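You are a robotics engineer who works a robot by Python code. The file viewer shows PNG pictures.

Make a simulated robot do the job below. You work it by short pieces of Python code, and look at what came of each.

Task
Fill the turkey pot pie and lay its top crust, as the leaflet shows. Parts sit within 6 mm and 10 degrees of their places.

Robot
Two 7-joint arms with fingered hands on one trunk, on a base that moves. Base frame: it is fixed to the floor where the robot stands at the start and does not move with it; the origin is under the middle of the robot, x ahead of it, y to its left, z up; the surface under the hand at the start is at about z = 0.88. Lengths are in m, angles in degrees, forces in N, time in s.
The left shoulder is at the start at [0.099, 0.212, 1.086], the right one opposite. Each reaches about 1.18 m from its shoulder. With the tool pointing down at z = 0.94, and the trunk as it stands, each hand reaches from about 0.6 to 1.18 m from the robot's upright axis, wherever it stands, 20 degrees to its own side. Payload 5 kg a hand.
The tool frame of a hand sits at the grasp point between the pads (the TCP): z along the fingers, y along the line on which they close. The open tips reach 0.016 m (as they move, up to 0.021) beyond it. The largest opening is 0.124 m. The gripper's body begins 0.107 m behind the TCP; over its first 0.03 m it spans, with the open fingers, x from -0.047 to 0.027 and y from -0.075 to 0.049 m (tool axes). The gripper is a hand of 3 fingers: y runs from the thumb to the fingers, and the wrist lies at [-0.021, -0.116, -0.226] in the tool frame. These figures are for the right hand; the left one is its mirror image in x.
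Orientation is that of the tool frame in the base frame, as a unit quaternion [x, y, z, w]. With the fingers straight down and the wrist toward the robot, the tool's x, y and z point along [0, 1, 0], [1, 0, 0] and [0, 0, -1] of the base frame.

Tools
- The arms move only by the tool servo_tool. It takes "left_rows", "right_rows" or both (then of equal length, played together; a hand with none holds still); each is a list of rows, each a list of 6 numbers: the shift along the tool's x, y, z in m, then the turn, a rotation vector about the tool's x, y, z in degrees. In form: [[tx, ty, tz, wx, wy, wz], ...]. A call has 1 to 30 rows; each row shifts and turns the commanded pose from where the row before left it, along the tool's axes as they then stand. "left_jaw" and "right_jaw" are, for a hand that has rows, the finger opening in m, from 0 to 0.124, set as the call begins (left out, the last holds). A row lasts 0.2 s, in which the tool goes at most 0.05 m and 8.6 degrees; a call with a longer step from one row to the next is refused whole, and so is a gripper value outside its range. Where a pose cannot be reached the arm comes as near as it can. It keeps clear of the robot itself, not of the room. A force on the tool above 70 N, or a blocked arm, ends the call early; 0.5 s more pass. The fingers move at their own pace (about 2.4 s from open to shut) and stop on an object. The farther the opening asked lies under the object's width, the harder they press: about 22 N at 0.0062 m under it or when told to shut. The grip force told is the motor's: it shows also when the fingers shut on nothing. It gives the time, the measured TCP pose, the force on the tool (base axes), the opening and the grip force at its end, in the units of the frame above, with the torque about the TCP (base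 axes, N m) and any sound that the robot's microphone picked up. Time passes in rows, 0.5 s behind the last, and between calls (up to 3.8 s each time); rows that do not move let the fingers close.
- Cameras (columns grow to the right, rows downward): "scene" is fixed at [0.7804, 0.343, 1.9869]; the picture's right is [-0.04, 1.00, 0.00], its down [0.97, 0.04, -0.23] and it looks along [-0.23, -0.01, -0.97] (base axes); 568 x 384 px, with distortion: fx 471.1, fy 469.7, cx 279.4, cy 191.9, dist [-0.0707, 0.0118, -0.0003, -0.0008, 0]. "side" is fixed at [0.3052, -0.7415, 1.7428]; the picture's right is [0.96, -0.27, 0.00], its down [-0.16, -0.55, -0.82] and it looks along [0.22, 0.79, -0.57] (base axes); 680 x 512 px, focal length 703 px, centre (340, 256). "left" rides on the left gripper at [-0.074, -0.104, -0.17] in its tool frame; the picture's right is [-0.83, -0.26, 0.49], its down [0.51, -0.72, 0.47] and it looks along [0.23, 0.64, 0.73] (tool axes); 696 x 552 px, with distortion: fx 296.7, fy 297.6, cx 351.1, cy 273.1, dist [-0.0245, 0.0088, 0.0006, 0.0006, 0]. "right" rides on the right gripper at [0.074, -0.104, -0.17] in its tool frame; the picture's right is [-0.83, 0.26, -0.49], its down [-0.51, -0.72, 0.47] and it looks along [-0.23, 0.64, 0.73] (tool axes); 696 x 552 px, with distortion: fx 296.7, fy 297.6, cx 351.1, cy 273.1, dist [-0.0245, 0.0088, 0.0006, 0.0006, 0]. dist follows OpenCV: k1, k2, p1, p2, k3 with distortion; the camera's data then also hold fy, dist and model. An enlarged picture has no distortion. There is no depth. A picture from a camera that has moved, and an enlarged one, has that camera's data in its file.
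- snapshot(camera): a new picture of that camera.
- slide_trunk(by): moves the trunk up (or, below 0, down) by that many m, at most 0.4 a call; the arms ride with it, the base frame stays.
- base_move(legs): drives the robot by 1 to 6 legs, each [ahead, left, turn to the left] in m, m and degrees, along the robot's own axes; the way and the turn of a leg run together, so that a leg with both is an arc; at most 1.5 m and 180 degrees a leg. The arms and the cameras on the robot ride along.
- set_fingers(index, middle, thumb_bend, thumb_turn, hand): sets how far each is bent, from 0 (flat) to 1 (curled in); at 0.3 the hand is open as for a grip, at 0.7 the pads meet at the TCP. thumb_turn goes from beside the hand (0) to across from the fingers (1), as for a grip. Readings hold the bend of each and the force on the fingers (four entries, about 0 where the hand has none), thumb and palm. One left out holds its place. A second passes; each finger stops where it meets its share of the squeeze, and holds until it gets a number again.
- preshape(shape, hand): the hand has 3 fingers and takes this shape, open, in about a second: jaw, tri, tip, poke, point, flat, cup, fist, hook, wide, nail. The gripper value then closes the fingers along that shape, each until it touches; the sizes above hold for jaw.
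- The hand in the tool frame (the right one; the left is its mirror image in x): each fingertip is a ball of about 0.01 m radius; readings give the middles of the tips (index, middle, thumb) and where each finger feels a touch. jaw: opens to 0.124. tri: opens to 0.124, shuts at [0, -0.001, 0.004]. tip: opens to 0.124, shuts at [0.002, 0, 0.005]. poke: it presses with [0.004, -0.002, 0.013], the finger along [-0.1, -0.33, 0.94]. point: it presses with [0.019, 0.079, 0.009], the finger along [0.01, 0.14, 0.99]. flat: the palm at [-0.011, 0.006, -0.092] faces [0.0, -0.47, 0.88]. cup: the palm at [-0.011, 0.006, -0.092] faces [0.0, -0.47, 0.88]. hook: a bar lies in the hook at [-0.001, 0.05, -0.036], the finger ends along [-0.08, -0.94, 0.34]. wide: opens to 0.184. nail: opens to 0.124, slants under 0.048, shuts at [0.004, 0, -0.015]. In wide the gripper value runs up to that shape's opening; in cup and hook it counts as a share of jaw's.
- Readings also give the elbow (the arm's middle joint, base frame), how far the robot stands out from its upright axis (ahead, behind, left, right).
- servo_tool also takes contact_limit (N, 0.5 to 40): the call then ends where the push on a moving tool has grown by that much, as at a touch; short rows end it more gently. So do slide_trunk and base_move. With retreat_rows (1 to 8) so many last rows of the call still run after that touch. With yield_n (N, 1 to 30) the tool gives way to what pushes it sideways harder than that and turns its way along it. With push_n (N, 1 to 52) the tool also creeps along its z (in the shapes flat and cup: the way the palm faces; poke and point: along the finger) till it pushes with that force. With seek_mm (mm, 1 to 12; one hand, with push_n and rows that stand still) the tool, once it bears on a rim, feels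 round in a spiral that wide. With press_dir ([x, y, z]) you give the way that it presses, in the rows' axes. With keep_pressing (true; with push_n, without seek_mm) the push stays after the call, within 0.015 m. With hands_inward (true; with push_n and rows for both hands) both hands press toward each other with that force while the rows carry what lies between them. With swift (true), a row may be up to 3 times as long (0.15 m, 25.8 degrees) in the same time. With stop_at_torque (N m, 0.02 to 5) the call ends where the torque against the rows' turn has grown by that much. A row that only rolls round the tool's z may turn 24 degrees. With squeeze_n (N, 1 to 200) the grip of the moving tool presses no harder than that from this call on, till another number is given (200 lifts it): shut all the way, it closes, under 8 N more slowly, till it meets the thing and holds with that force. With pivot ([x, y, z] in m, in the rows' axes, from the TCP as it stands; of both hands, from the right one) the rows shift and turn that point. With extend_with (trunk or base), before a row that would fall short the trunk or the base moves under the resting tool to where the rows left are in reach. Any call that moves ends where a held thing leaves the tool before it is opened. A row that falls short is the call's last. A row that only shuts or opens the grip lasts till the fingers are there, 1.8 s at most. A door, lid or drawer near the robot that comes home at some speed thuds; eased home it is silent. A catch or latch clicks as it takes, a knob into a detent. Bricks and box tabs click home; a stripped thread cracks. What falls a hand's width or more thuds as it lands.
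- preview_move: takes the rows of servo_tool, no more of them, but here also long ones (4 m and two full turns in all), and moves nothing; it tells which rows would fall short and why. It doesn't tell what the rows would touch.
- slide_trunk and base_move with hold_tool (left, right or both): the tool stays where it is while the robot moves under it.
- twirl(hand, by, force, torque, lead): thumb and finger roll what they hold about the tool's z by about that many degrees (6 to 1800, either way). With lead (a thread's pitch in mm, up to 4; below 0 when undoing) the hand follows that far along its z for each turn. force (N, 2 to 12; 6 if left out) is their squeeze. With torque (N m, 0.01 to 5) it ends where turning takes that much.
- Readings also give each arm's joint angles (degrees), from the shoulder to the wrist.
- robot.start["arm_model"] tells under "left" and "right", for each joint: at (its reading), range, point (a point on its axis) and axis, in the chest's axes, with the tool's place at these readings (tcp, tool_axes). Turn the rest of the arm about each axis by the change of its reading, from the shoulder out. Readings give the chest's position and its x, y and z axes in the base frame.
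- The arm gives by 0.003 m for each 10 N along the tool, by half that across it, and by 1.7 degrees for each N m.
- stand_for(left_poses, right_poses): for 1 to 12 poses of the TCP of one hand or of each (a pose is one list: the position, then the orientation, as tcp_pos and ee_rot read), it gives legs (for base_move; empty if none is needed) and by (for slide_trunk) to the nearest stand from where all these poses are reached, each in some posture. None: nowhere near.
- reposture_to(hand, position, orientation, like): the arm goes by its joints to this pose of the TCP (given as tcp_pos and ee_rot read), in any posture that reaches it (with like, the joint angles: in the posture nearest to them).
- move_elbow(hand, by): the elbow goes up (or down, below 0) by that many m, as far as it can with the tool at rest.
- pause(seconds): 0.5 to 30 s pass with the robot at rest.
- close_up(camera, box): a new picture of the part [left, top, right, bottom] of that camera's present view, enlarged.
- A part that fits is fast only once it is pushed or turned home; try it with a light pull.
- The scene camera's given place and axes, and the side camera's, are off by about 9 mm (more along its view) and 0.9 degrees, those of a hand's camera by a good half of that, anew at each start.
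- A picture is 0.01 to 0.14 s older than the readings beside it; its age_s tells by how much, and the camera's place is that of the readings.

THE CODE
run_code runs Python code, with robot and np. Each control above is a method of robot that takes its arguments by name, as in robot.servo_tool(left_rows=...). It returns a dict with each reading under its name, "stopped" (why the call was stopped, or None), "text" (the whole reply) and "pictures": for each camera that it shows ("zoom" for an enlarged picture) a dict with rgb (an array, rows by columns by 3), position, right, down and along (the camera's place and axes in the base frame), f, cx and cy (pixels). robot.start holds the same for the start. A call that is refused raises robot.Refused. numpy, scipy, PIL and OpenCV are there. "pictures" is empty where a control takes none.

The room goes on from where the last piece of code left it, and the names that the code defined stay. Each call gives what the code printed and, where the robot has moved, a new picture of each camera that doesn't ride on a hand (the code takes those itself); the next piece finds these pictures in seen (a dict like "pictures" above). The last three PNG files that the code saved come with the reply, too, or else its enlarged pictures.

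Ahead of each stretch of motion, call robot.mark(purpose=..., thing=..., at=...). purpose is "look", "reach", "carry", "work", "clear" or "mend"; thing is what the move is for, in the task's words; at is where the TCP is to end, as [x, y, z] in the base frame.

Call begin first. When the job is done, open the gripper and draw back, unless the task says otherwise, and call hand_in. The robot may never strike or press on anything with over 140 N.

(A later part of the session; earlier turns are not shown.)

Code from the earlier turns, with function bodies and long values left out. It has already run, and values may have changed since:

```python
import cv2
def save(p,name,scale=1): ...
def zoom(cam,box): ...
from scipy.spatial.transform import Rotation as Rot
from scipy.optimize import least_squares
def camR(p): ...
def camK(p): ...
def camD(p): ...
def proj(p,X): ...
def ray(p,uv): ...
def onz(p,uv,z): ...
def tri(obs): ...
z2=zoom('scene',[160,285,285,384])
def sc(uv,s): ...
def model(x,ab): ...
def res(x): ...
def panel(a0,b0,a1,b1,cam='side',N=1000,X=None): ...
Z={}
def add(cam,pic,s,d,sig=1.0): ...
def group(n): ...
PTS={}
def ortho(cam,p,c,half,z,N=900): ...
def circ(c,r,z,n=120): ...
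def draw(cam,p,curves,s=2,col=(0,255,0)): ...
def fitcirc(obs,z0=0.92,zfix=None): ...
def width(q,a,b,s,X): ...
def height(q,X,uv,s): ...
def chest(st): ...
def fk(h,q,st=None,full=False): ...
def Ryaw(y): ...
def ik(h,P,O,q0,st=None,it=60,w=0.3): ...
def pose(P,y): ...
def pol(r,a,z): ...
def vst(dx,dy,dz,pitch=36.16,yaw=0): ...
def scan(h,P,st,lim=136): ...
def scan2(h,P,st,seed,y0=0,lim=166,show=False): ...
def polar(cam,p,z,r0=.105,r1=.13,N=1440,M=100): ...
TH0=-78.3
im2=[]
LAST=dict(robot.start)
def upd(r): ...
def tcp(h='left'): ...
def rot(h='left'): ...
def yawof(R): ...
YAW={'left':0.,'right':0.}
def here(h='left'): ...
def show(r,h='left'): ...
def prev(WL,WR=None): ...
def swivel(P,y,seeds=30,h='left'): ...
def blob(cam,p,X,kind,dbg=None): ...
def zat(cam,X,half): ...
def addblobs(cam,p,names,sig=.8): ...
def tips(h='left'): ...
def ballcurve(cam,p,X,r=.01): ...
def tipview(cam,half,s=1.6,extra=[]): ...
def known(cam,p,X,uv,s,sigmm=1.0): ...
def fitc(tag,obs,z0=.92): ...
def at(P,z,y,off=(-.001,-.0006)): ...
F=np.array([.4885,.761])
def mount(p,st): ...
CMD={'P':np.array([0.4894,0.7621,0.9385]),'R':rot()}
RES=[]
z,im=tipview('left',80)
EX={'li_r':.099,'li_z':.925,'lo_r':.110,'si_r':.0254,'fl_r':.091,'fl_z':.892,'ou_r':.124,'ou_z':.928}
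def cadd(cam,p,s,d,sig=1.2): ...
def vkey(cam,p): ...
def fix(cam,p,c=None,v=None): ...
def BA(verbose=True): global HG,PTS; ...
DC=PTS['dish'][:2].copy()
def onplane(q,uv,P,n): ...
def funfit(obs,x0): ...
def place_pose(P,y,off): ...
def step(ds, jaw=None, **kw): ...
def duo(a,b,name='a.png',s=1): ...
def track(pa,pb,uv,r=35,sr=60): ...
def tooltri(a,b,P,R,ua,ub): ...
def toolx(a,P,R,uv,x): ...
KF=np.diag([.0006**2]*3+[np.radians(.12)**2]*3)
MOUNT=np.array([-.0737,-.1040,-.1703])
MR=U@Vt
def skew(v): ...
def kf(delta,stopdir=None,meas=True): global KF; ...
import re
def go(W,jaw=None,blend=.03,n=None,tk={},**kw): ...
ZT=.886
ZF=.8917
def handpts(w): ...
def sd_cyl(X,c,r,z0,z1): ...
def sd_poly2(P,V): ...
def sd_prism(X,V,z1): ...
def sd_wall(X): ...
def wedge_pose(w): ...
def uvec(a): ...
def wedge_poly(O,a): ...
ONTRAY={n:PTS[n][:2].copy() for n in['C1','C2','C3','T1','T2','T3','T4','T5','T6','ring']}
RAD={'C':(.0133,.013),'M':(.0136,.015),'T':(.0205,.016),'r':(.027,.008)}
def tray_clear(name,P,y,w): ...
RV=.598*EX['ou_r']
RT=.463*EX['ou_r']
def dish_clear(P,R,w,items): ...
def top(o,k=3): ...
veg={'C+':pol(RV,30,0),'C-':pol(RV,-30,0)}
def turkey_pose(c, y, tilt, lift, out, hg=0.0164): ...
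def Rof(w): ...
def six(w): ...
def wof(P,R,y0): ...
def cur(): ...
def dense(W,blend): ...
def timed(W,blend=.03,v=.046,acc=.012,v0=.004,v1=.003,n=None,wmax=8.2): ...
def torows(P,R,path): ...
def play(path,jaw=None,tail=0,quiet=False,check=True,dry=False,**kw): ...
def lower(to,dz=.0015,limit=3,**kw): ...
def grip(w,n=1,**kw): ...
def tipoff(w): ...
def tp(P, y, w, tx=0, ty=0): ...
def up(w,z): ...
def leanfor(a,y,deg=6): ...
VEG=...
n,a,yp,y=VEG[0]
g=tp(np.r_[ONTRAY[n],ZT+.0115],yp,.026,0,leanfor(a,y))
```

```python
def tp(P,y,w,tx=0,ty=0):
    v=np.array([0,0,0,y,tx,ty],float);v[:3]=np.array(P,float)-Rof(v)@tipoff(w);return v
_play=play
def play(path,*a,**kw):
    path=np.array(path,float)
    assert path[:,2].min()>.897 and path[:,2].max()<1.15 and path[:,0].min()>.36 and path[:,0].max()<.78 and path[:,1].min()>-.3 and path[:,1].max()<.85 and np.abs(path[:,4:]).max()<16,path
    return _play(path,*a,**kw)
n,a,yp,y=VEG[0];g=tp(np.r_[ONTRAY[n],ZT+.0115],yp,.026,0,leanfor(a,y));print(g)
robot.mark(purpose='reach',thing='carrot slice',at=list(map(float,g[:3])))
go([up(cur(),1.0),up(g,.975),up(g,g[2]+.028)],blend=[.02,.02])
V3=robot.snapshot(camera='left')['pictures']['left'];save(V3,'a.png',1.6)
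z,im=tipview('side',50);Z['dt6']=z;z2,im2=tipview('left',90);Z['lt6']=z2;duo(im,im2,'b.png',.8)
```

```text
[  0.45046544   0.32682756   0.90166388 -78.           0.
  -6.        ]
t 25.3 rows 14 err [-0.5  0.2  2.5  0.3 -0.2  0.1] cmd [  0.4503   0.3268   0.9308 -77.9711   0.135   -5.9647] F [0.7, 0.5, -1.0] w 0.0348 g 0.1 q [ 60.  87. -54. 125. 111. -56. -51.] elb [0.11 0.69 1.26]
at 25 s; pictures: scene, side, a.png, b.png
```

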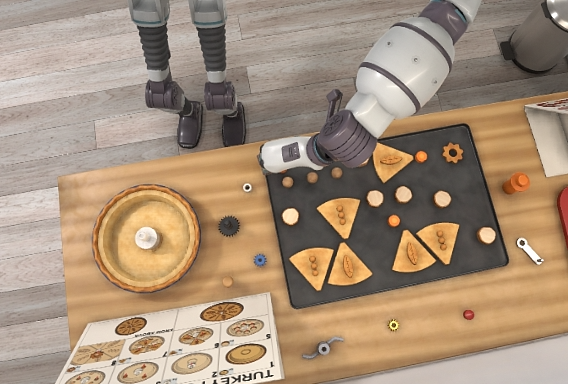

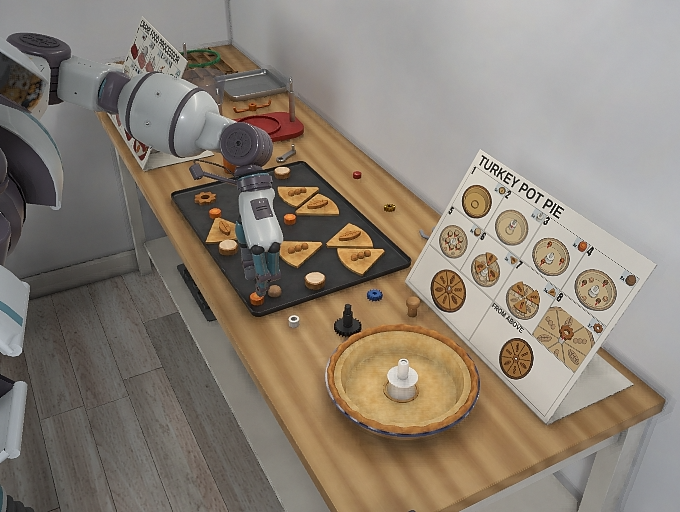

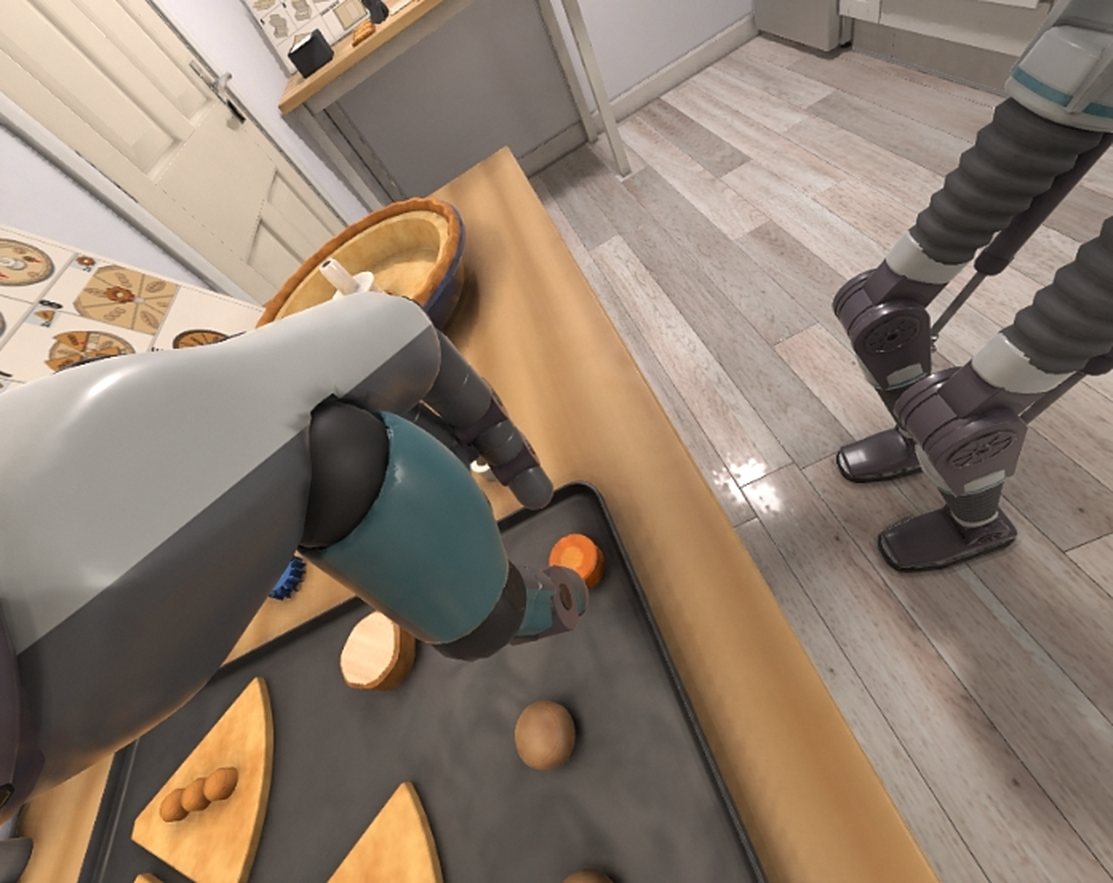

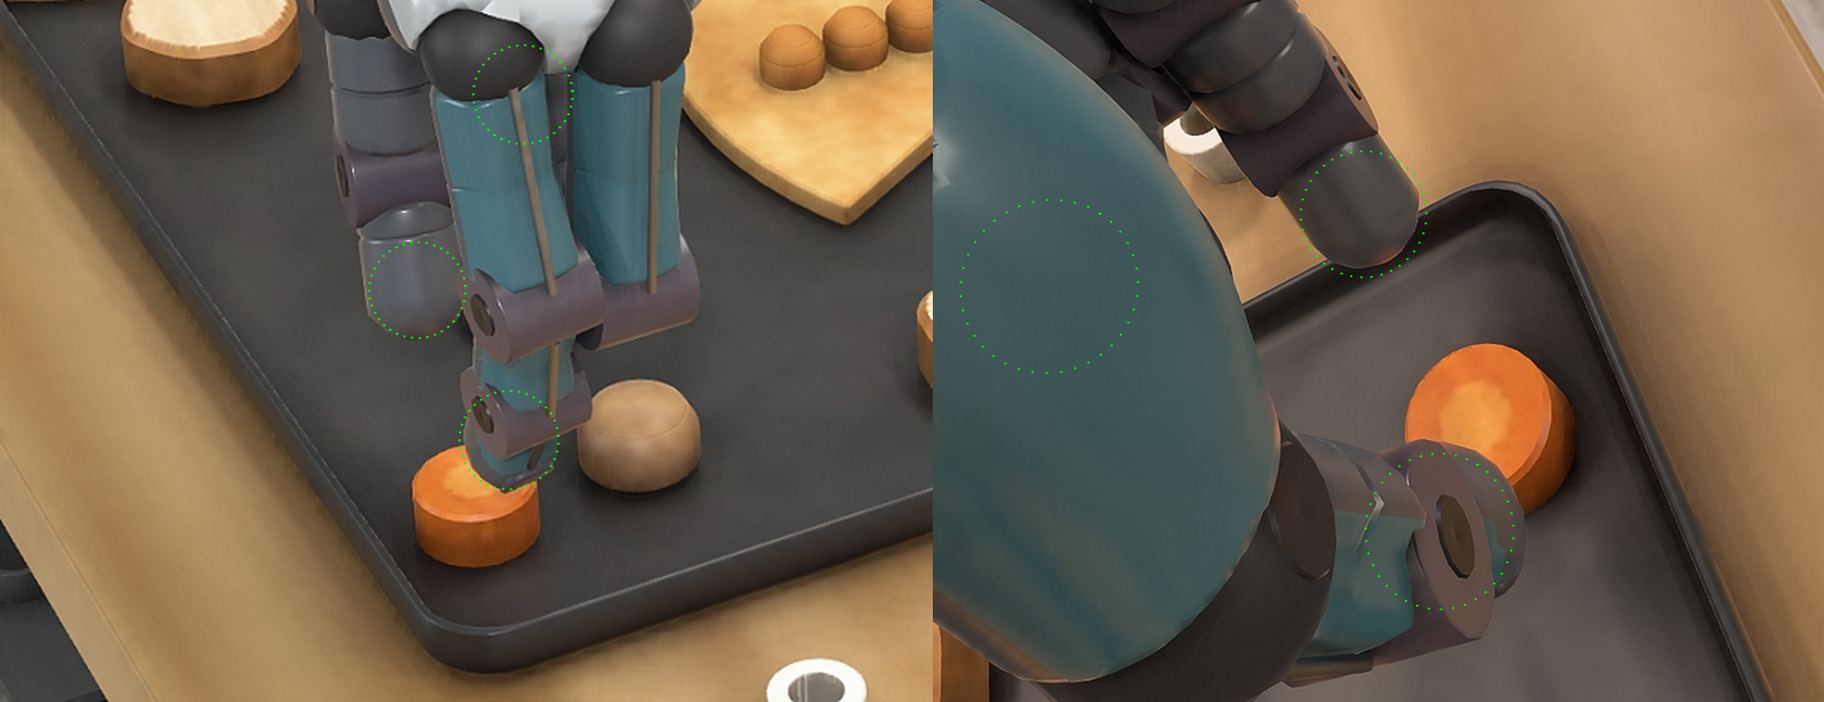

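```python
def hc(p):
    q=dict(p);q['position']=CMD['P']+CMD['R']@MOUNT;q['right'],q['down'],q['along']=MR@CMD['R'].T;return q
def lz(X,half=90):
    base=fix('left',hc(robot.snapshot(camera='left')['pictures']['left']));uv=proj(base,X)[0];hy=half*552/696
    c=np.clip(uv,[half,hy],[696-half,552-hy]);return hc(zoom('left',[int(round(v)) for v in(c[0]-half,c[1]-hy,c[0]+half,c[1]+hy)]))
print('cam pose diff',np.round((V3['position']-hc(V3)['position'])*1000,1),np.round(np.degrees(Rot.from_matrix(camR(V3).T@camR(hc(V3))).as_rotvec()),2))
for p in(Z['lt6'],hc(Z['lt6'])):
    uv,R,Y=blob('left',p,PTS['C1'],'C');print(np.round((Y-PTS['C1'])*1000,1),R)
for nm,uv in[('B2a',(259,677)),('B1a',(407,782))]: print(nm,np.round((onz(fix('left',hc(V3)),sc(uv,1.6),HG['W'])[0]-PTS[nm])*1000,1))
print('M1',np.round((onz(fix('left',hc(V3)),sc((546,735),1.6),.8925)[0,:2]-ONTRAY['M1'])*1000,1))
```

```text
cam pose diff [-2.4  0.6  4. ] [ 0.07 -0.14  0.08]
[2.4 4.2 0. ] 0.00834261091600438
[2.6 4.6 0. ] 0.008329381728297646
B2a [-6.1  0.8  0. ]
B1a [-3.4 -0.2  0.1]
M1 [-15.   58.4]
at 25 s; pictures: none, as the robot has not moved
```

```python
def pnp(obs,rotsig=.15):
    # obs: (pic(hc), X, uv, sig); returns tool shift (base) and turn
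    def mv(p,x):
        q=fix('left',p);Q=Rot.from_rotvec(x[3:]).as_matrix();q['position']=CMD['P']+x[:3]+Q@(q['position']-CMD['P'])
        for k in('right','down','along'): q[k]=Q@q[k]
        return q
    f=lambda x:np.r_[np.concatenate([(proj(mv(p,x),X)[0]-uv)/s for p,X,uv,s in obs]),x[3:]/np.radians(rotsig),x[:3]/.004]
    s=least_squares(f,np.zeros(6),x_scale=.001);print('pnp',np.round(s.x[:3]*1000,1),np.round(np.degrees(s.x[3:]),2),np.round(s.fun[:-6],1));return s.x
h3=hc(V3);h6=hc(Z['lt6'])
uvT,_,_=blob('left',h3,PTS['T1'],'T')
o=[(h6,PTS['C1'],sc((544,414),1.28),2),(h3,np.r_[ONTRAY['M2'],.8925],sc((546,735),1.6),1),(h3,PTS['B2a'],sc((259,677),1.6),.7),(h3,PTS['B1a'],sc((407,782),1.6),.7),(h3,PTS['B2d']*.5+PTS['B2c']*.5,sc((134,829),1.6),1.5),(h3,PTS['T1'],uvT,1)]
pnp(o);pnp(o,1)
print(np.round((tcp()-CMD['P'])*1000,1),LAST['chest position'])
```

```text
pnp [-0.3  0.8  3.1] [ 0.03 -0.13 -0.09] [ 1.2  0.9 -0.5 -0.6 -1.4  0.  -0.9 -0.8  0.4  0.1  1.1  0.2]
pnp [-0.   0.3  1.5] [ 0.36 -0.51 -0.09] [ 0.7  0.  -0.5 -0.3 -1.   0.3 -0.8 -0.3  1.2  0.2  0.9  0.3]
[-0.3  0.2  1.4] [0.0407, 0.0005, 1.2921]
at 25 s; pictures: none, as the robot has not moved
```

```python
CMD['P']=CMD['P']+[-.0002,.0004,.0023]
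def kf(delta,stopdir=None,meas=True):
    global KF
    A=np.eye(6);A[:3,3:]=-skew(delta);L=np.linalg.norm(delta)
    KF=A@KF@A.T+np.diag([(.0002+.0012*L)**2]*3+[np.radians(.02+.08*L)**2]*3)
    if stopdir is not None: KF[:3,:3]+=np.outer(stopdir,stopdir)*2
    p=robot.snapshot(camera='left')['pictures']['left'];U,_,Vt=np.linalg.svd(camR(p).T@MR);Rc=U@Vt;Pc=p['position']-Rc@MOUNT
    e1=np.r_[tcp()-CMD['P'],Rot.from_matrix(rot()@CMD['R'].T).as_rotvec()];e2=np.r_[Pc-CMD['P'],Rot.from_matrix(Rc@CMD['R'].T).as_rotvec()];e=(e1+e2)/2
    K=KF@np.linalg.inv(KF+np.diag([.001**2]*3+[np.radians(.2)**2]*3));d=K@e;KF=(np.eye(6)-K)@KF
    CMD['P']=CMD['P']+d[:3];CMD['R']=Rot.from_rotvec(d[3:]).as_matrix()@CMD['R']
    RES.append(np.r_[e1[:3]*1000,np.degrees(e1[3:]),e2[:3]*1000,np.degrees(e2[3:])]);return RES[-1]
np.set_printoptions(suppress=True,linewidth=200)
lower(g,dz=.004,limit=3)
grip(0.0,squeeze_n=8)
z=lz(CMD['P']);z2=zat('side',CMD['P'],50);duo(z,z2)
```

```text
t 27.5 rows 8 err [ 0.3  1.9 -0.2  0.3 -0.2  0.1 -1.7 -0.4  0.7  0.2 -0.2 -0.1] cmd [  0.4503   0.327    0.9018 -77.999    0.0489  -5.9461] F [0.0, 0.3, 0.3] w 0.0348 g 0.0 q [ 58.  86. -55. 124. 109. -53. -52.] elb [0.11 0.68 1.24] 
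t 29.0 grip 0.0209 8.0 F [0.2, -1.1, 0.1] tips [-0.0024, 0.019, 0.0049] [-0.0003, -0.021, 0.0029] [6.0, 0.0, 0.0, 0.0, 6.0, 0.0] [[-0.0019, 0.0117, 0.0039], None, [-0.0009, -0.0115, 0.0035]]
at 29 s; pictures: scene, side, a.png
```

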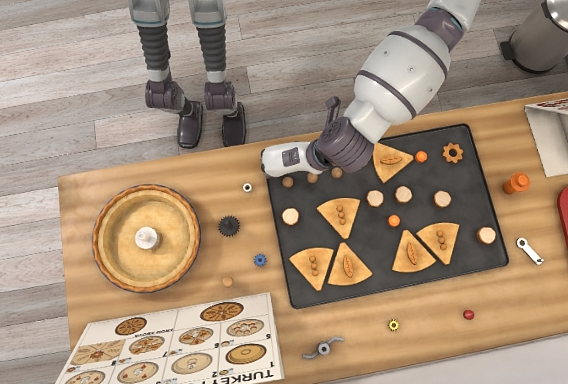

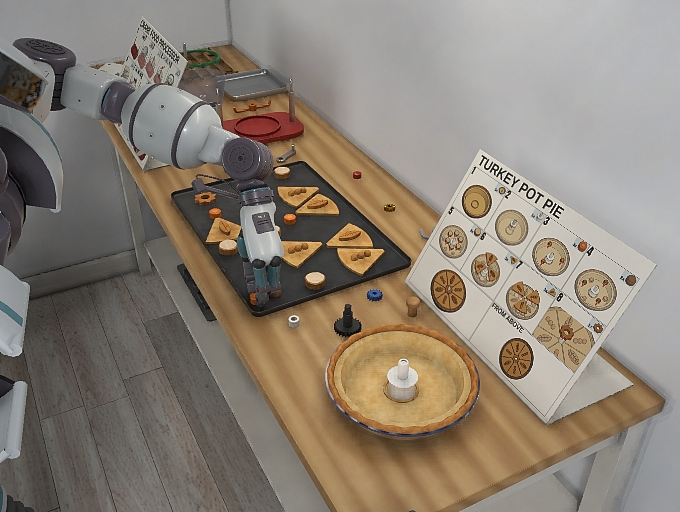

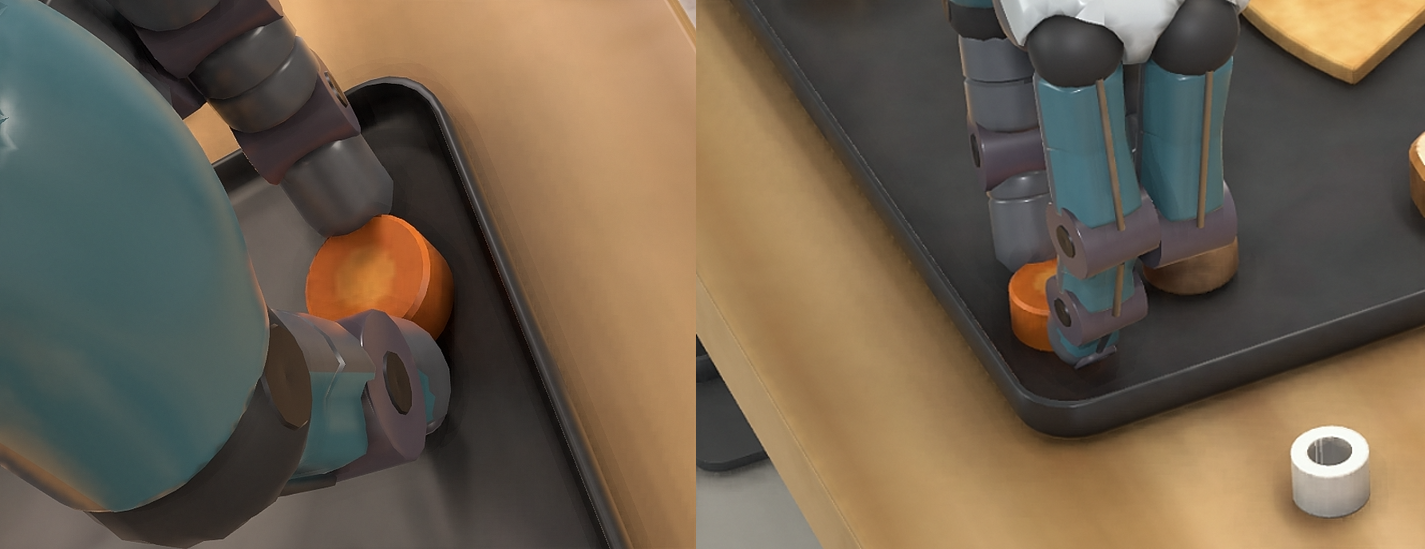

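```python
def inhand(z,uv,ztop):
    Y=onz(fix('left',z),uv,ztop)[0];return Y,CMD['R'].T@(Y-CMD['P'])
Y,o=inhand(z,(367,278),HG['C']);print(Y-PTS['C1'],o)
HOLD=dict(off=CMD['R'].T@(np.r_[Y[:2],ZT]-CMD['P']))  # bottom centre in tool frame
def put(P,y,tx=0,ty=0):
    v=np.array([0,0,0,y,tx,ty],float);v[:3]=np.array(P,float)-Rof(v)@HOLD['off'];return v
n,a,yp,y=VEG[0];t=put(pol(RV,a,ZF),y,0,leanfor(a,y));print(t)
robot.mark(purpose='carry',thing='carrot slice',at=list(map(float,t[:3])))
go([up(cur(),.975),up(t,.99),up(t,t[2]+.008)],blend=[.02,.02])
def dishcurves(): return [circ(DC,EX['li_r'],EX['li_z'],200),circ(DC,EX['si_r'],PTS['dish'][2],60),circ(DC,EX['fl_r'],ZF,200)]
def heldcurves(r,h): 
    c=CMD['P']+CMD['R']@HOLD['off'];return [circ(c,r,c[2]+h,40)]
def look(extra=[],half=130,shalf=60,name='a.png',X=None):
    global zl,zs
    X=CMD['P'] if X is None else X
    zl=lz(X,half);zs=zat('side',X,shalf);duo(draw('left',zl,dishcurves()+extra,1),draw('side',zs,dishcurves()+extra,1),name)
look(heldcurves(.0131,.013))
```

```text
[-0.00075855  0.00044007 -0.0000768 ] [-0.00176235 -0.00083951  0.00303783]
[  0.56295919   0.00780178   0.90752884 -78.3          0.          -6.        ]
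t 32.5 rows 15 err [-0.4  3.8 -1.4  0.1 -0.2 -0.2 -1.   2.8 -0.7 -0.  -0.3 -0.2] cmd [  0.5627   0.0091   0.9151 -78.3427   0.0082  -5.9417] F [-0.6, 0.4, 0.8] w 0.0208 g 7.7 q [ 76.  43. -64. 116.  80. -65. -14.] elb [0.37 0.51 1.07]
at 32 s; pictures: scene, side, a.png
```

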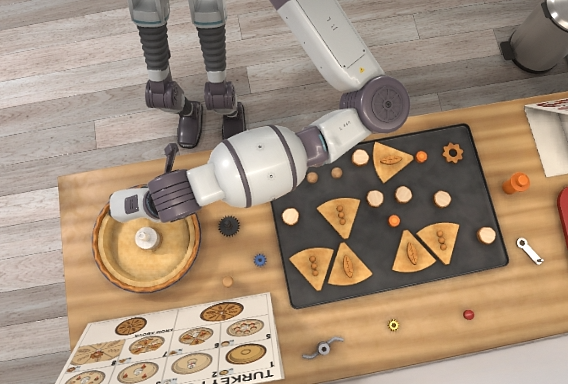

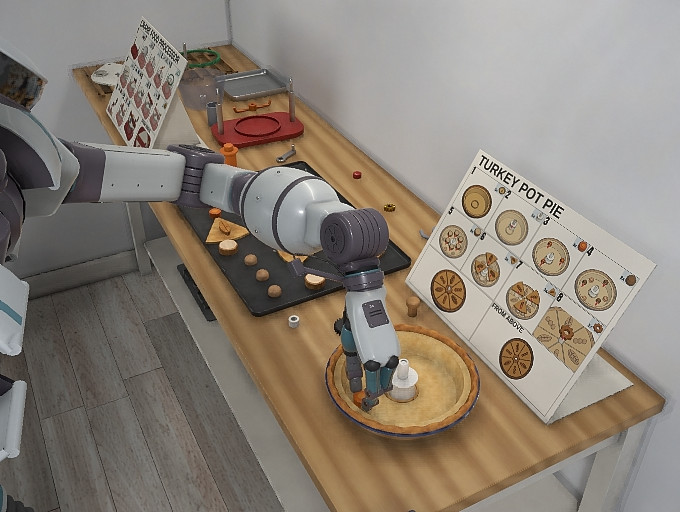

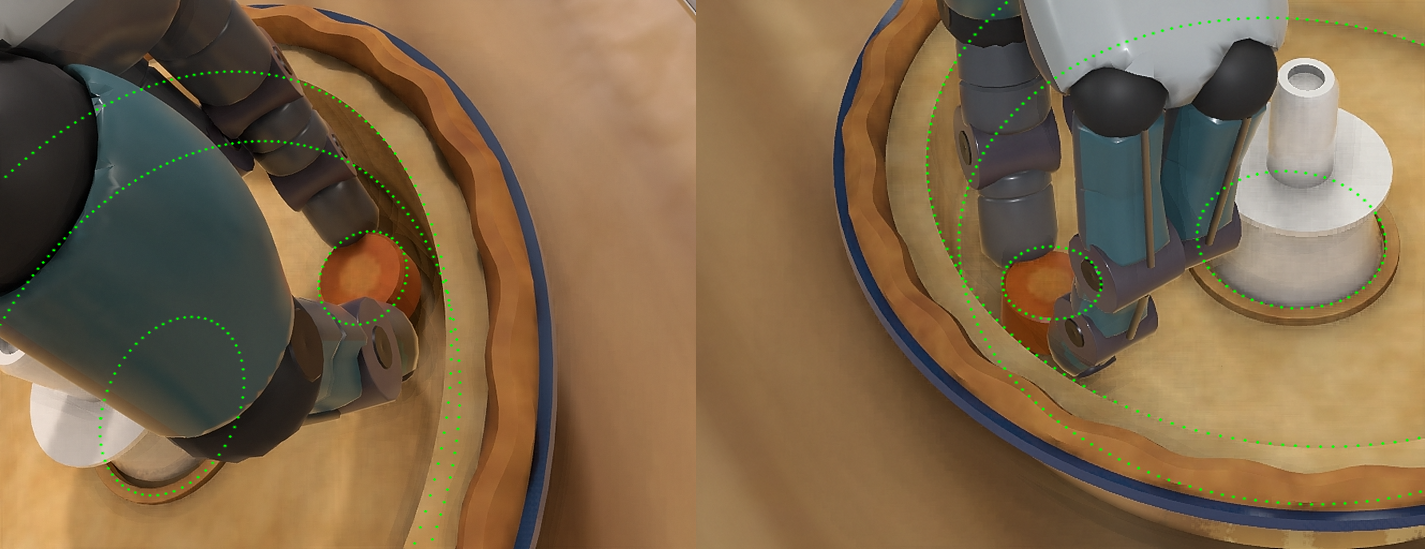

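```python
lower(up(t,t[2]-.001),dz=.002,limit=2.5)
robot.mark(purpose='clear',thing='carrot slice',at=list(map(float,up(t,.99)[:3])))
grip(.030)
PLACED={}
def reach(n,yp,ty,thing,w,zc=.0115,hover=.012,jaw=None,zup=.995):
    g=tp(np.r_[ONTRAY[n],ZT+zc],yp,w,0,ty)
    robot.mark(purpose='reach',thing=thing,at=list(map(float,g[:3])))
    go([up(cur(),zup),up(g,.97),up(g,g[2]+hover)],blend=[.02,.02],jaw=jaw);return g
def traylook(n,r,h,half=100):
    global zl,zs
    c=[circ(ONTRAY[n],r,ZT+h,40)];zl=lz(CMD['P'],half);zs=zat('side',CMD['P'],50)
    duo(draw('left',zl,c,1),draw('side',zs,c+[ballcurve('side',zs,CMD['P']+CMD['R']@np.array(x)) for x in LAST['left_fingertips']],1),'b.png')
def dishtop(name='a.png',extra=[],z=ZF+.013,targets=True):
    global zd
    zd=zat('scene',np.r_[DC,.91],80);im=ortho('scene',zd,DC,.13,z,780)
    def px(P): return (int(round((390-(P[1]-DC[1])*3000-.5)*16)),int(round((390-(P[0]-DC[0])*3000-.5)*16)))
    if targets:
        for k in range(6):
            cv2.circle(im,px(pol(RV,TH0+30+60*k,0)),int(.0131*3000*16),(0,255,0),1,cv2.LINE_AA,4);cv2.circle(im,px(pol(RT,TH0+60*k,0)),int(.0203*3000*16),(0,200,255),1,cv2.LINE_AA,4)
    for c in extra: cv2.polylines(im,[np.int32([px(p) for p in c])],True,(0,255,0),1,cv2.LINE_AA,4)
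    save(im,name);return im
del ONTRAY['C1']
n,a,yp,y=VEG[1];g=reach(n,yp,leanfor(a,y),'carrot slice',.024,hover=.016)
dishtop();traylook(n,.0131,.013)
uv,R,Y=blob('scene',zd,pol(RV,191.7,ZF+.013),'C');print(np.round((Y-pol(RV,191.7,ZF+.013))*1000,1),R)
```

```text
t 34.1 rows 5 err [ 2.1 -0.1  0.5 -0.1 -0.2 -0.2  0.7 -1.4  1.7 -0.1 -0.3 -0.3] cmd [  0.5634   0.0076   0.9084 -78.3328  -0.0207  -5.9552] F [0.7, -0.3, 1.0] w 0.0208 g 7.7 q [ 75.  42. -64. 115.  79. -65. -14.] elb [0.37 0.51 1.07] STOP stopped in row 5 (left hand): the force on the tool changed 
t 35.6 grip 0.0293 0.1 F [-0.1, -0.9, 0.7] tips [-0.0023, 0.0244, 0.0056] [0.0001, -0.0245, 0.0032] [0.1, 0.0, 0.1, 0.1, 0.0, 0.0] None 
t 40.5 rows 22 err [-0.1 -0.1  0.3  0.3  0.1  0.2 -2.  -0.7  1.   0.1  0.1 -0.1] cmd [ 0.4134  0.6634  0.9185 -9.9769  0.0331  6.0454] F [0.7, -0.2, -0.6] w 0.0295 g 0.1 q [ 62. 115. -77. 117.  92. -13.  -8.] elb [-0.05  0.66  1.42] 
[ 0.7 -2.1  0. ] 0.00606192499702965
at 40 s; pictures: scene, side, a.png, b.png
```

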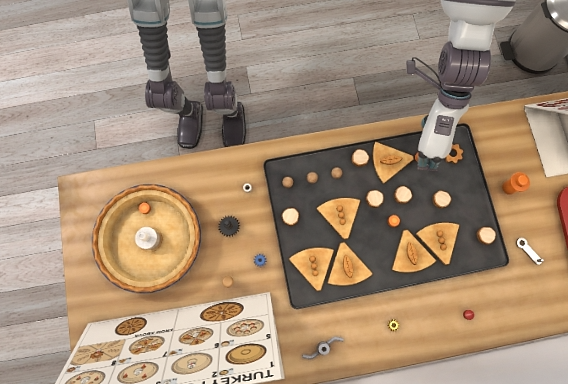

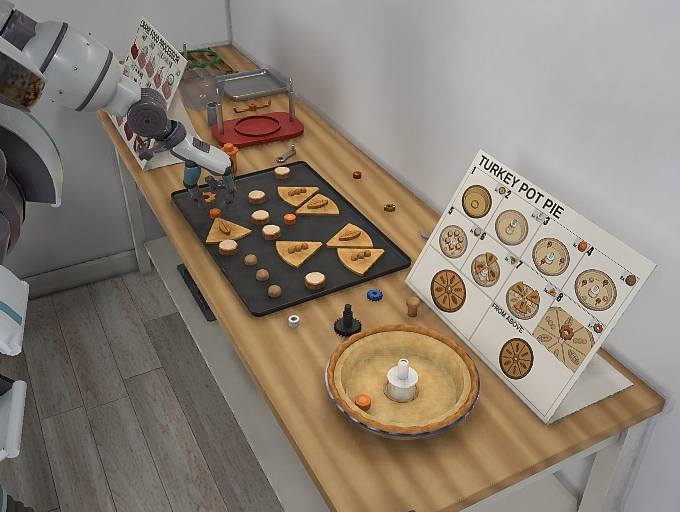

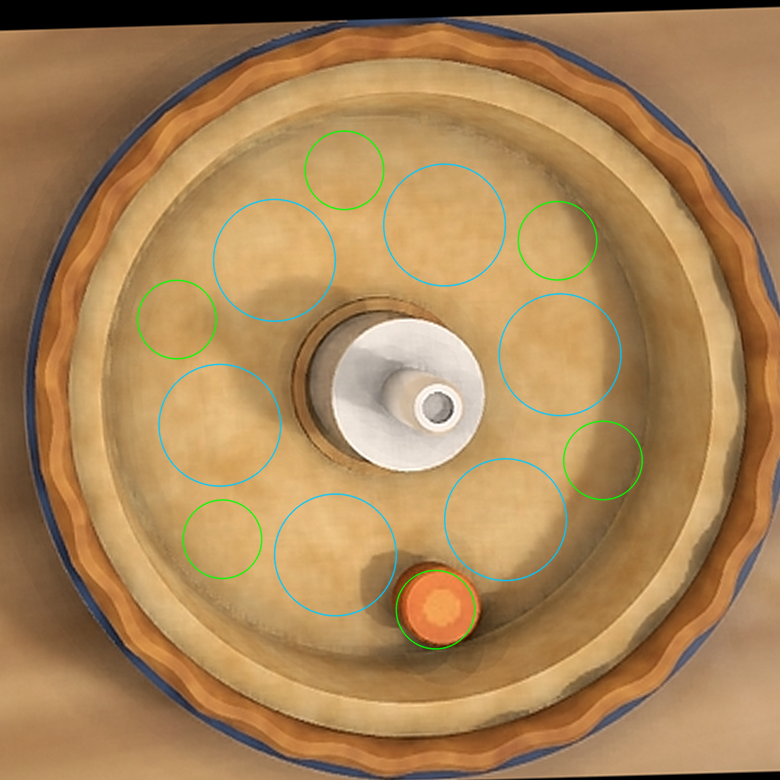

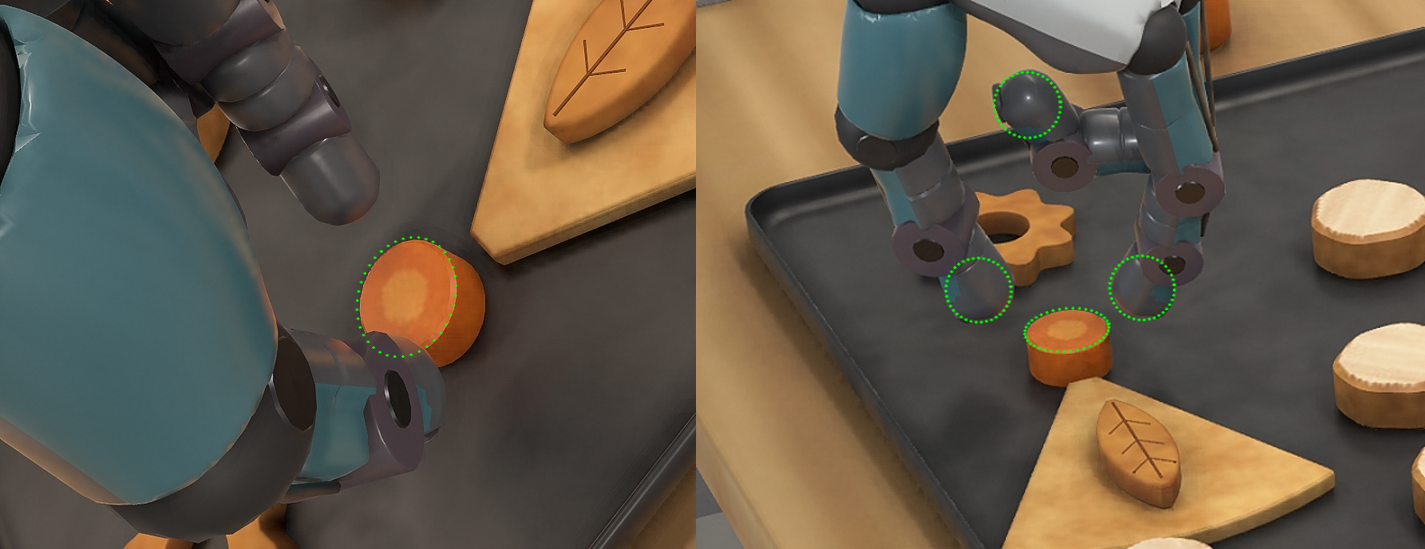

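```python
PLACED['C1']=Y[:2].copy()
zz=zat('side',np.r_[PLACED['C1'],.9],50);print('side',np.round((blob('side',zz,Y,'C')[2]-pol(RV,191.7,ZF+.013))*1000,1))
def kf(delta,stopdir=None):
    global KF
    A=np.eye(6);A[:3,3:]=-skew(delta);L=np.linalg.norm(delta)
    KF=A@KF@A.T+np.diag([(.0001+.0003*L)**2]*3+[np.radians(.01+.03*L)**2]*3)
    if stopdir is not None: KF[:3,:3]+=np.outer(stopdir,stopdir)
    p=robot.snapshot(camera='left')['pictures']['left'];U,_,Vt=np.linalg.svd(camR(p).T@MR);Rc=U@Vt;Pc=p['position']-Rc@MOUNT
    e1=np.r_[tcp()-CMD['P'],Rot.from_matrix(rot()@CMD['R'].T).as_rotvec()];e2=np.r_[Pc-CMD['P'],Rot.from_matrix(Rc@CMD['R'].T).as_rotvec()];e=(e1+e2)/2
    K=KF@np.linalg.inv(KF+np.diag([.0012**2]*3+[np.radians(.22)**2]*3));d=K@e;KF=(np.eye(6)-K)@KF
    CMD['P']=CMD['P']+d[:3];CMD['R']=Rot.from_rotvec(d[3:]).as_matrix()@CMD['R']
    RES.append(np.r_[e1[:3]*1000,np.degrees(e1[3:]),e2[:3]*1000,np.degrees(e2[3:])]);return RES[-1]
def pinch(n,g,sq=8):
    lower(g,dz=.004,limit=3);r=grip(0.0,squeeze_n=sq);t=r['left_touch']
    mid=(np.array(r['left_fingertips'][0])+np.array(r['left_fingertips'][2]))/2
    c=CMD['R'].T@(np.r_[ONTRAY[n],ZT]-CMD['P']);print('planned off',np.round(c*1000,1))
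    if t[0] is not None and t[2] is not None: c[1]=(t[0][1]+t[2][1])/2-.0005
    HOLD['off']=c;HOLD['name']=n;del ONTRAY[n]
def carry(t,thing,hover=.008,zup=.99):
    robot.mark(purpose='carry',thing=thing,at=list(map(float,t[:3])))
    go([up(cur(),.975),up(t,zup),up(t,t[2]+hover)],blend=[.02,.02])
pinch(n,g)
t=put(pol(RV,a,ZF),y,0,leanfor(a,y));carry(t,'carrot slice');look(heldcurves(.0131,.013))
```

```text
side [ 1.5 -0.2  0. ]
t 41.9 rows 5 err [-0.8 -0.8 -1.   0.3  0.1  0.2 -1.9 -0.3  0.9  0.2  0.1 -0.1] cmd [ 0.4136  0.6635  0.9019 -9.9841  0.0194  6.0272] F [0.7, 1.3, 2.1] w 0.0295 g 0.0 q [ 61. 114. -78. 116.  89. -12.  -5.] elb [-0.03  0.66  1.42] 
t 43.2 grip 0.0199 7.5 F [-0.6, -1.2, 0.9] tips [-0.0023, 0.0177, 0.0041] [-0.0009, -0.0208, 0.0029] [8.7, 0.0, 0.0, 0.0, 8.2, 0.0] [[-0.0023, 0.012, 0.007], None, [-0.0009, -0.0129, 0.0035]] 
planned off [-2.1 -0.1 15.8]
t 47.9 rows 21 err [ 0.6  1.8  0.7 -0.1 -0.3  0.1  0.4  1.6  1.1 -0.2 -0.3  0.1] cmd [  0.6589   0.0951   0.9162 -18.2588  -0.0586   5.9831] F [0.3, -0.2, 0.7] w 0.0189 g 8.0 q [ 75.  44. -64. 121.  34. -80.  48.] elb [0.36 0.52 1.07]
at 48 s; pictures: scene, side, a.png
```

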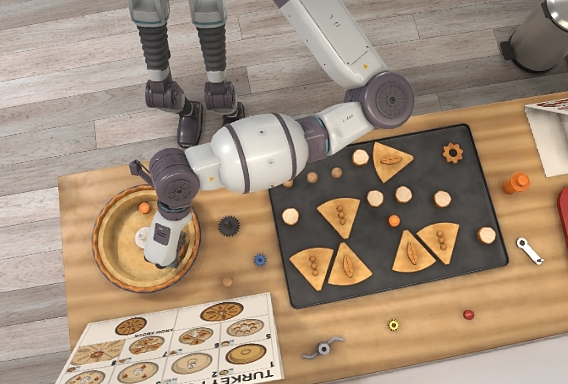

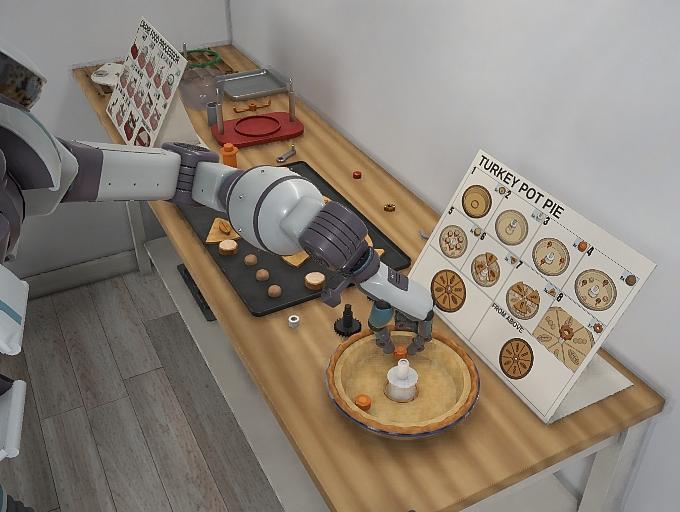

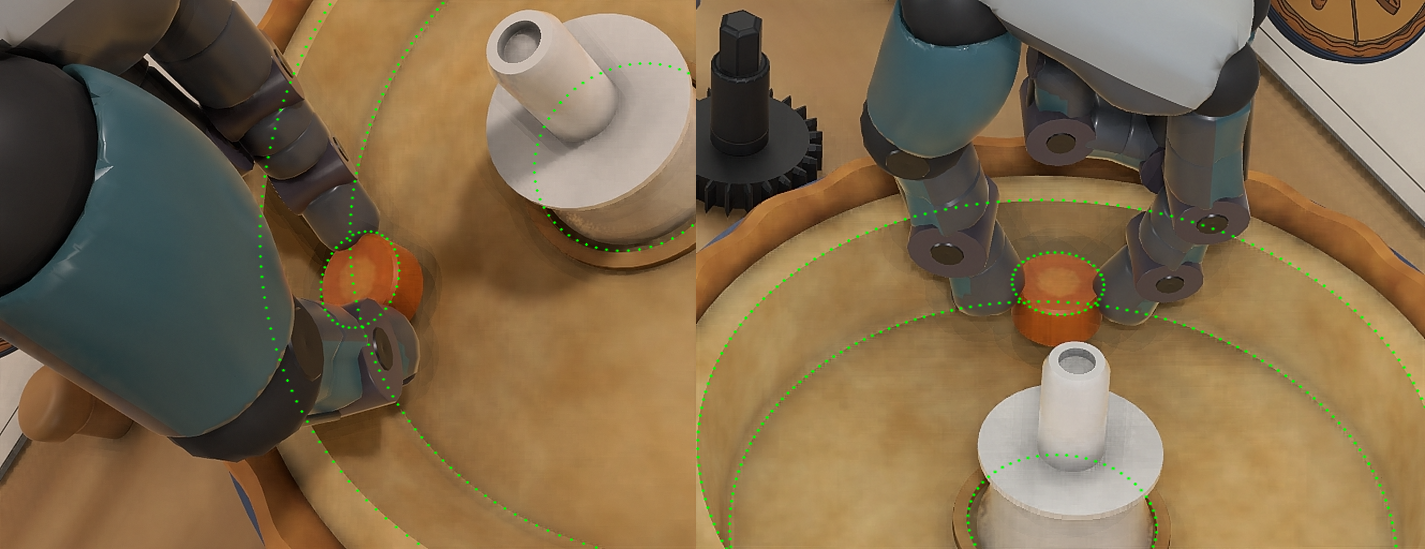

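```python
def setdown(t,thing,opento,extra=.001):
    lower(up(t,t[2]-extra),dz=.002,limit=2.5)
    robot.mark(purpose='clear',thing=thing,at=list(map(float,up(t,.99)[:3])));grip(opento)
def pinch(n,sq=8,w=0.0):
    r=grip(w,squeeze_n=sq);t=r.get('left_touch') or [None]*3
    c=CMD['R'].T@(np.r_[ONTRAY[n],ZT]-CMD['P']);print('planned off',np.round(c*1000,1))
    if t[0] is None or t[2] is None: raise RuntimeError('no grip')
    c[1]=(t[0][1]+t[2][1])/2-.0005
    HOLD['off']=c;HOLD['name']=n;HOLD['from']=ONTRAY.pop(n)
def measure(n,X,kind):
    zd=zat('scene',np.r_[DC,.91],80);zz=zat('side',X,50)
    a=blob('scene',zd,X,kind);a=blob('scene',zd,a[2],kind);b=blob('side',zz,a[2],kind)
    print(n,'scene',np.round((a[2]-X)*1000,1)[:2],round(a[1]*1000,1),'side',np.round((b[2]-X)*1000,1)[:2],round(b[1]*1000,1),'tri',np.round((tri([(fix('scene',zd),a[0]),(fix('side',zz),b[0])])[0]-X)*1000,1));PLACED[n]=a[2][:2].copy()
setdown(t,'carrot slice',.030)
n,a,yp,y=VEG[2];g=reach(n,yp,leanfor(a,y),'carrot slice',.024,zc=.012,hover=0)
measure('C2',pol(RV,71.7,ZF+.0135),'C');traylook(n,.0131,.013)
pinch(n)
t=put(pol(RV,a,ZF+.0005),y,0,leanfor(a,y));carry(t,'carrot slice',hover=.006);look(heldcurves(.0131,.013))
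```

```text
t 49.7 rows 5 err [-0.5  1.   1.2 -0.1 -0.3  0.1 -1.9 -0.1  1.9 -0.2 -0.2  0.1] cmd [  0.6582   0.0946   0.9088 -18.2998  -0.037    5.9929] F [-0.2, 0.9, 0.7] w 0.0189 g 8.1 q [ 74.  44. -64. 121.  34. -80.  48.] elb [0.35 0.53 1.07] STOP stopped in row 5 (left hand): the force on the tool changed 
t 51.2 grip 0.0288 0.1 F [0.2, 0.2, -0.8] tips [-0.0009, 0.0249, 0.0052] [0.0001, -0.0257, 0.0039] [0.1, 0.0, 0.0, 0.0, 0.0, 0.1] None 
t 55.5 rows 19 err [-0.   1.2 -1.  -0.   0.3  0.2 -3.6 -0.4  0.5 -0.1  0.3  0.1] cmd [  0.5737   0.5917   0.9023 -89.9653  -0.0126   5.9631] F [-0.2, 0.0, -0.7] w 0.0291 g 0.1 q [  64.   82.  -54.   84.  123.  -75. -100.] elb [0.14 0.68 1.23] 
C2 scene [-0.4 -0.1] 6.0 side [-0.1  0.6] 6.0 tri [-0.3  0.   0.6]
t 56.8 grip 0.0185 7.8 F [0.3, 0.0, 0.1] tips [-0.0036, 0.0181, 0.0056] [-0.0004, -0.0205, 0.0042] [7.3, 0.0, 0.0, 0.0, 7.2, 0.0] [[-0.0025, 0.0116, 0.0059], None, [0.0002, -0.0131, 0.0041]] 
planned off [-1.9 -0.4 16.2]
t 61.5 rows 21 err [ 2.3 -0.5 -0.7 -0.2  0.1  0.3 -1.3 -0.2 -0.9 -0.1  0.1  0.2] cmd [   0.6832   -0.0335    0.9142 -138.2726   -0.0117    5.9937] F [-0.6, -0.7, 0.5] w 0.0184 g 7.7 q [ 86.  23. -67.  82. 101. -89. -86.] elb [0.47 0.37 1.09]
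at 61 s; pictures: scene, side, b.png, a.png
```

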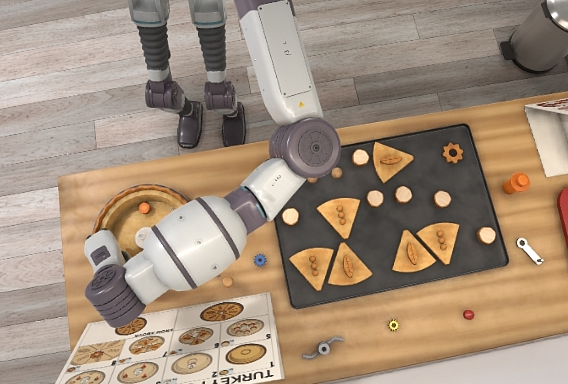

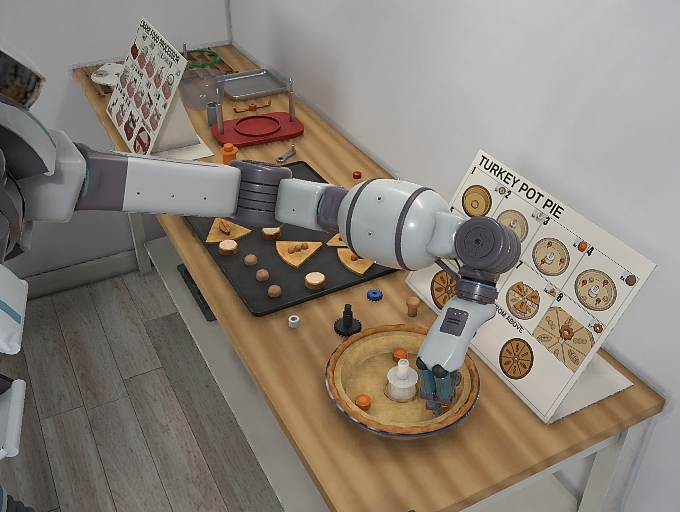

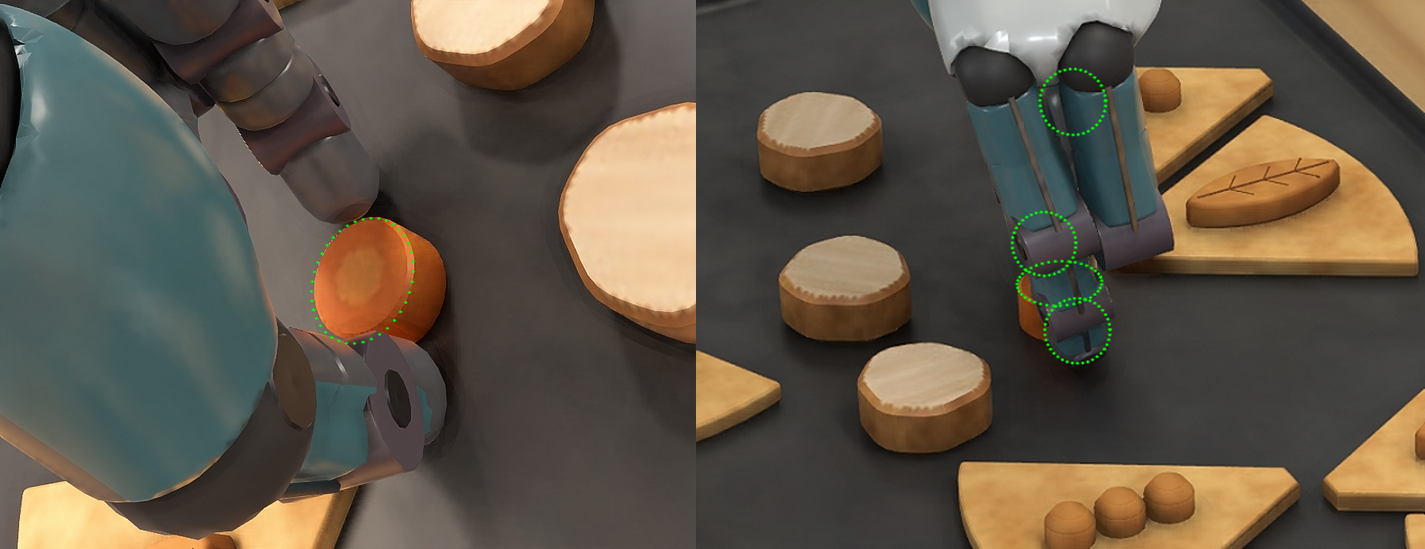

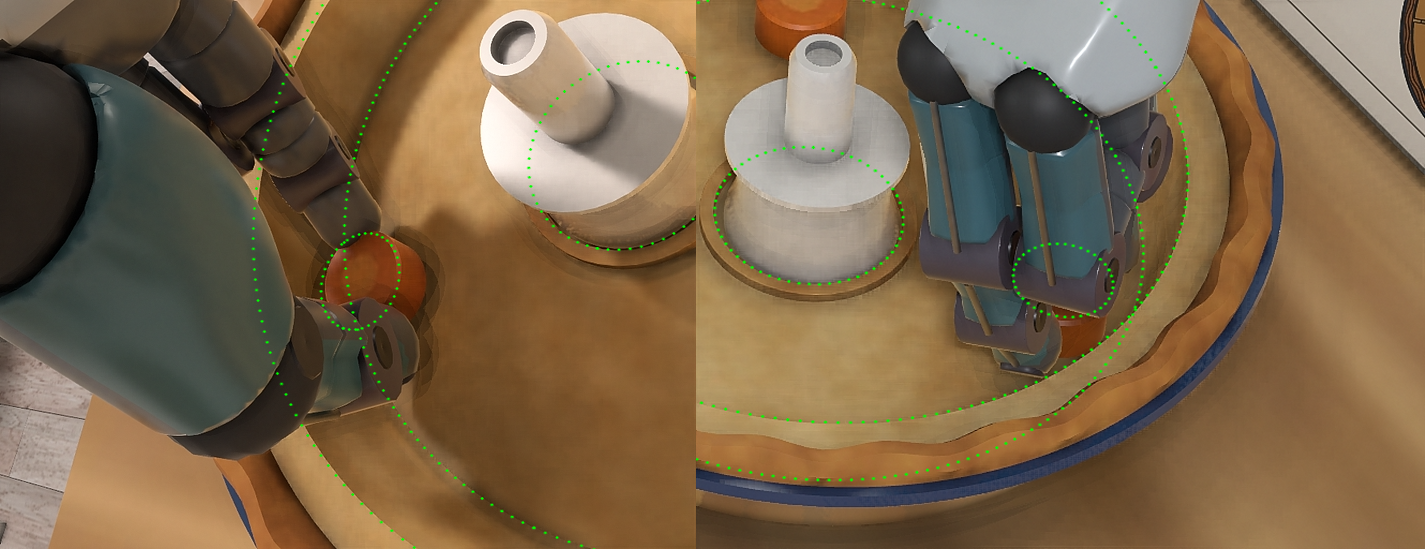

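```python
setdown(t,'carrot slice',.033,extra=.0012)
n,a,yp,y=VEG[3];g=reach(n,yp,leanfor(a,y),'mushroom',.024,zc=.0108,hover=0)
measure('C3',pol(RV,-48.3,ZF+.0135),'C');traylook(n,.0136,.007)
```

```text
t 62.9 rows 4 err [-0.7 -1.1  0.7  0.1  0.1  0.1 -2.   0.1  0.4  0.1  0.2 -0.1] cmd [   0.6826   -0.0336    0.9085 -138.3142   -0.0073    5.987 ] F [-0.7, 0.2, 0.6] w 0.0189 g 7.3 q [ 86.  23. -67.  82. 100. -89. -86.] elb [0.47 0.37 1.1 ] STOP stopped in row 4 (left hand): the force on the tool changed 
t 64.4 grip 0.0326 0.0 F [0.5, -0.6, -1.5] tips [-0.0009, 0.0265, 0.0049] [0.0, -0.0265, 0.0043] [0.0, 0.0, 0.1, 0.1, 0.0, 0.0] None 
t 68.6 rows 19 err [ 1.1  0.9  1.6  0.   0.3 -0.2  0.1  1.4  3.3  0.   0.2 -0.1] cmd [  0.4876   0.3414   0.9024 -50.0194   0.0385   5.9843] F [-0.5, 0.4, -0.9] w 0.0327 g 0.0 q [ 58.  91. -59. 132.  73. -35.  -8.] elb [0.09 0.69 1.28] 
C3 scene [-2.3 -1.3] 6.0 side [-2.  -0.4] 6.0 tri [-2.3 -1.   0.7]
at 69 s; pictures: scene, side, b.png
```

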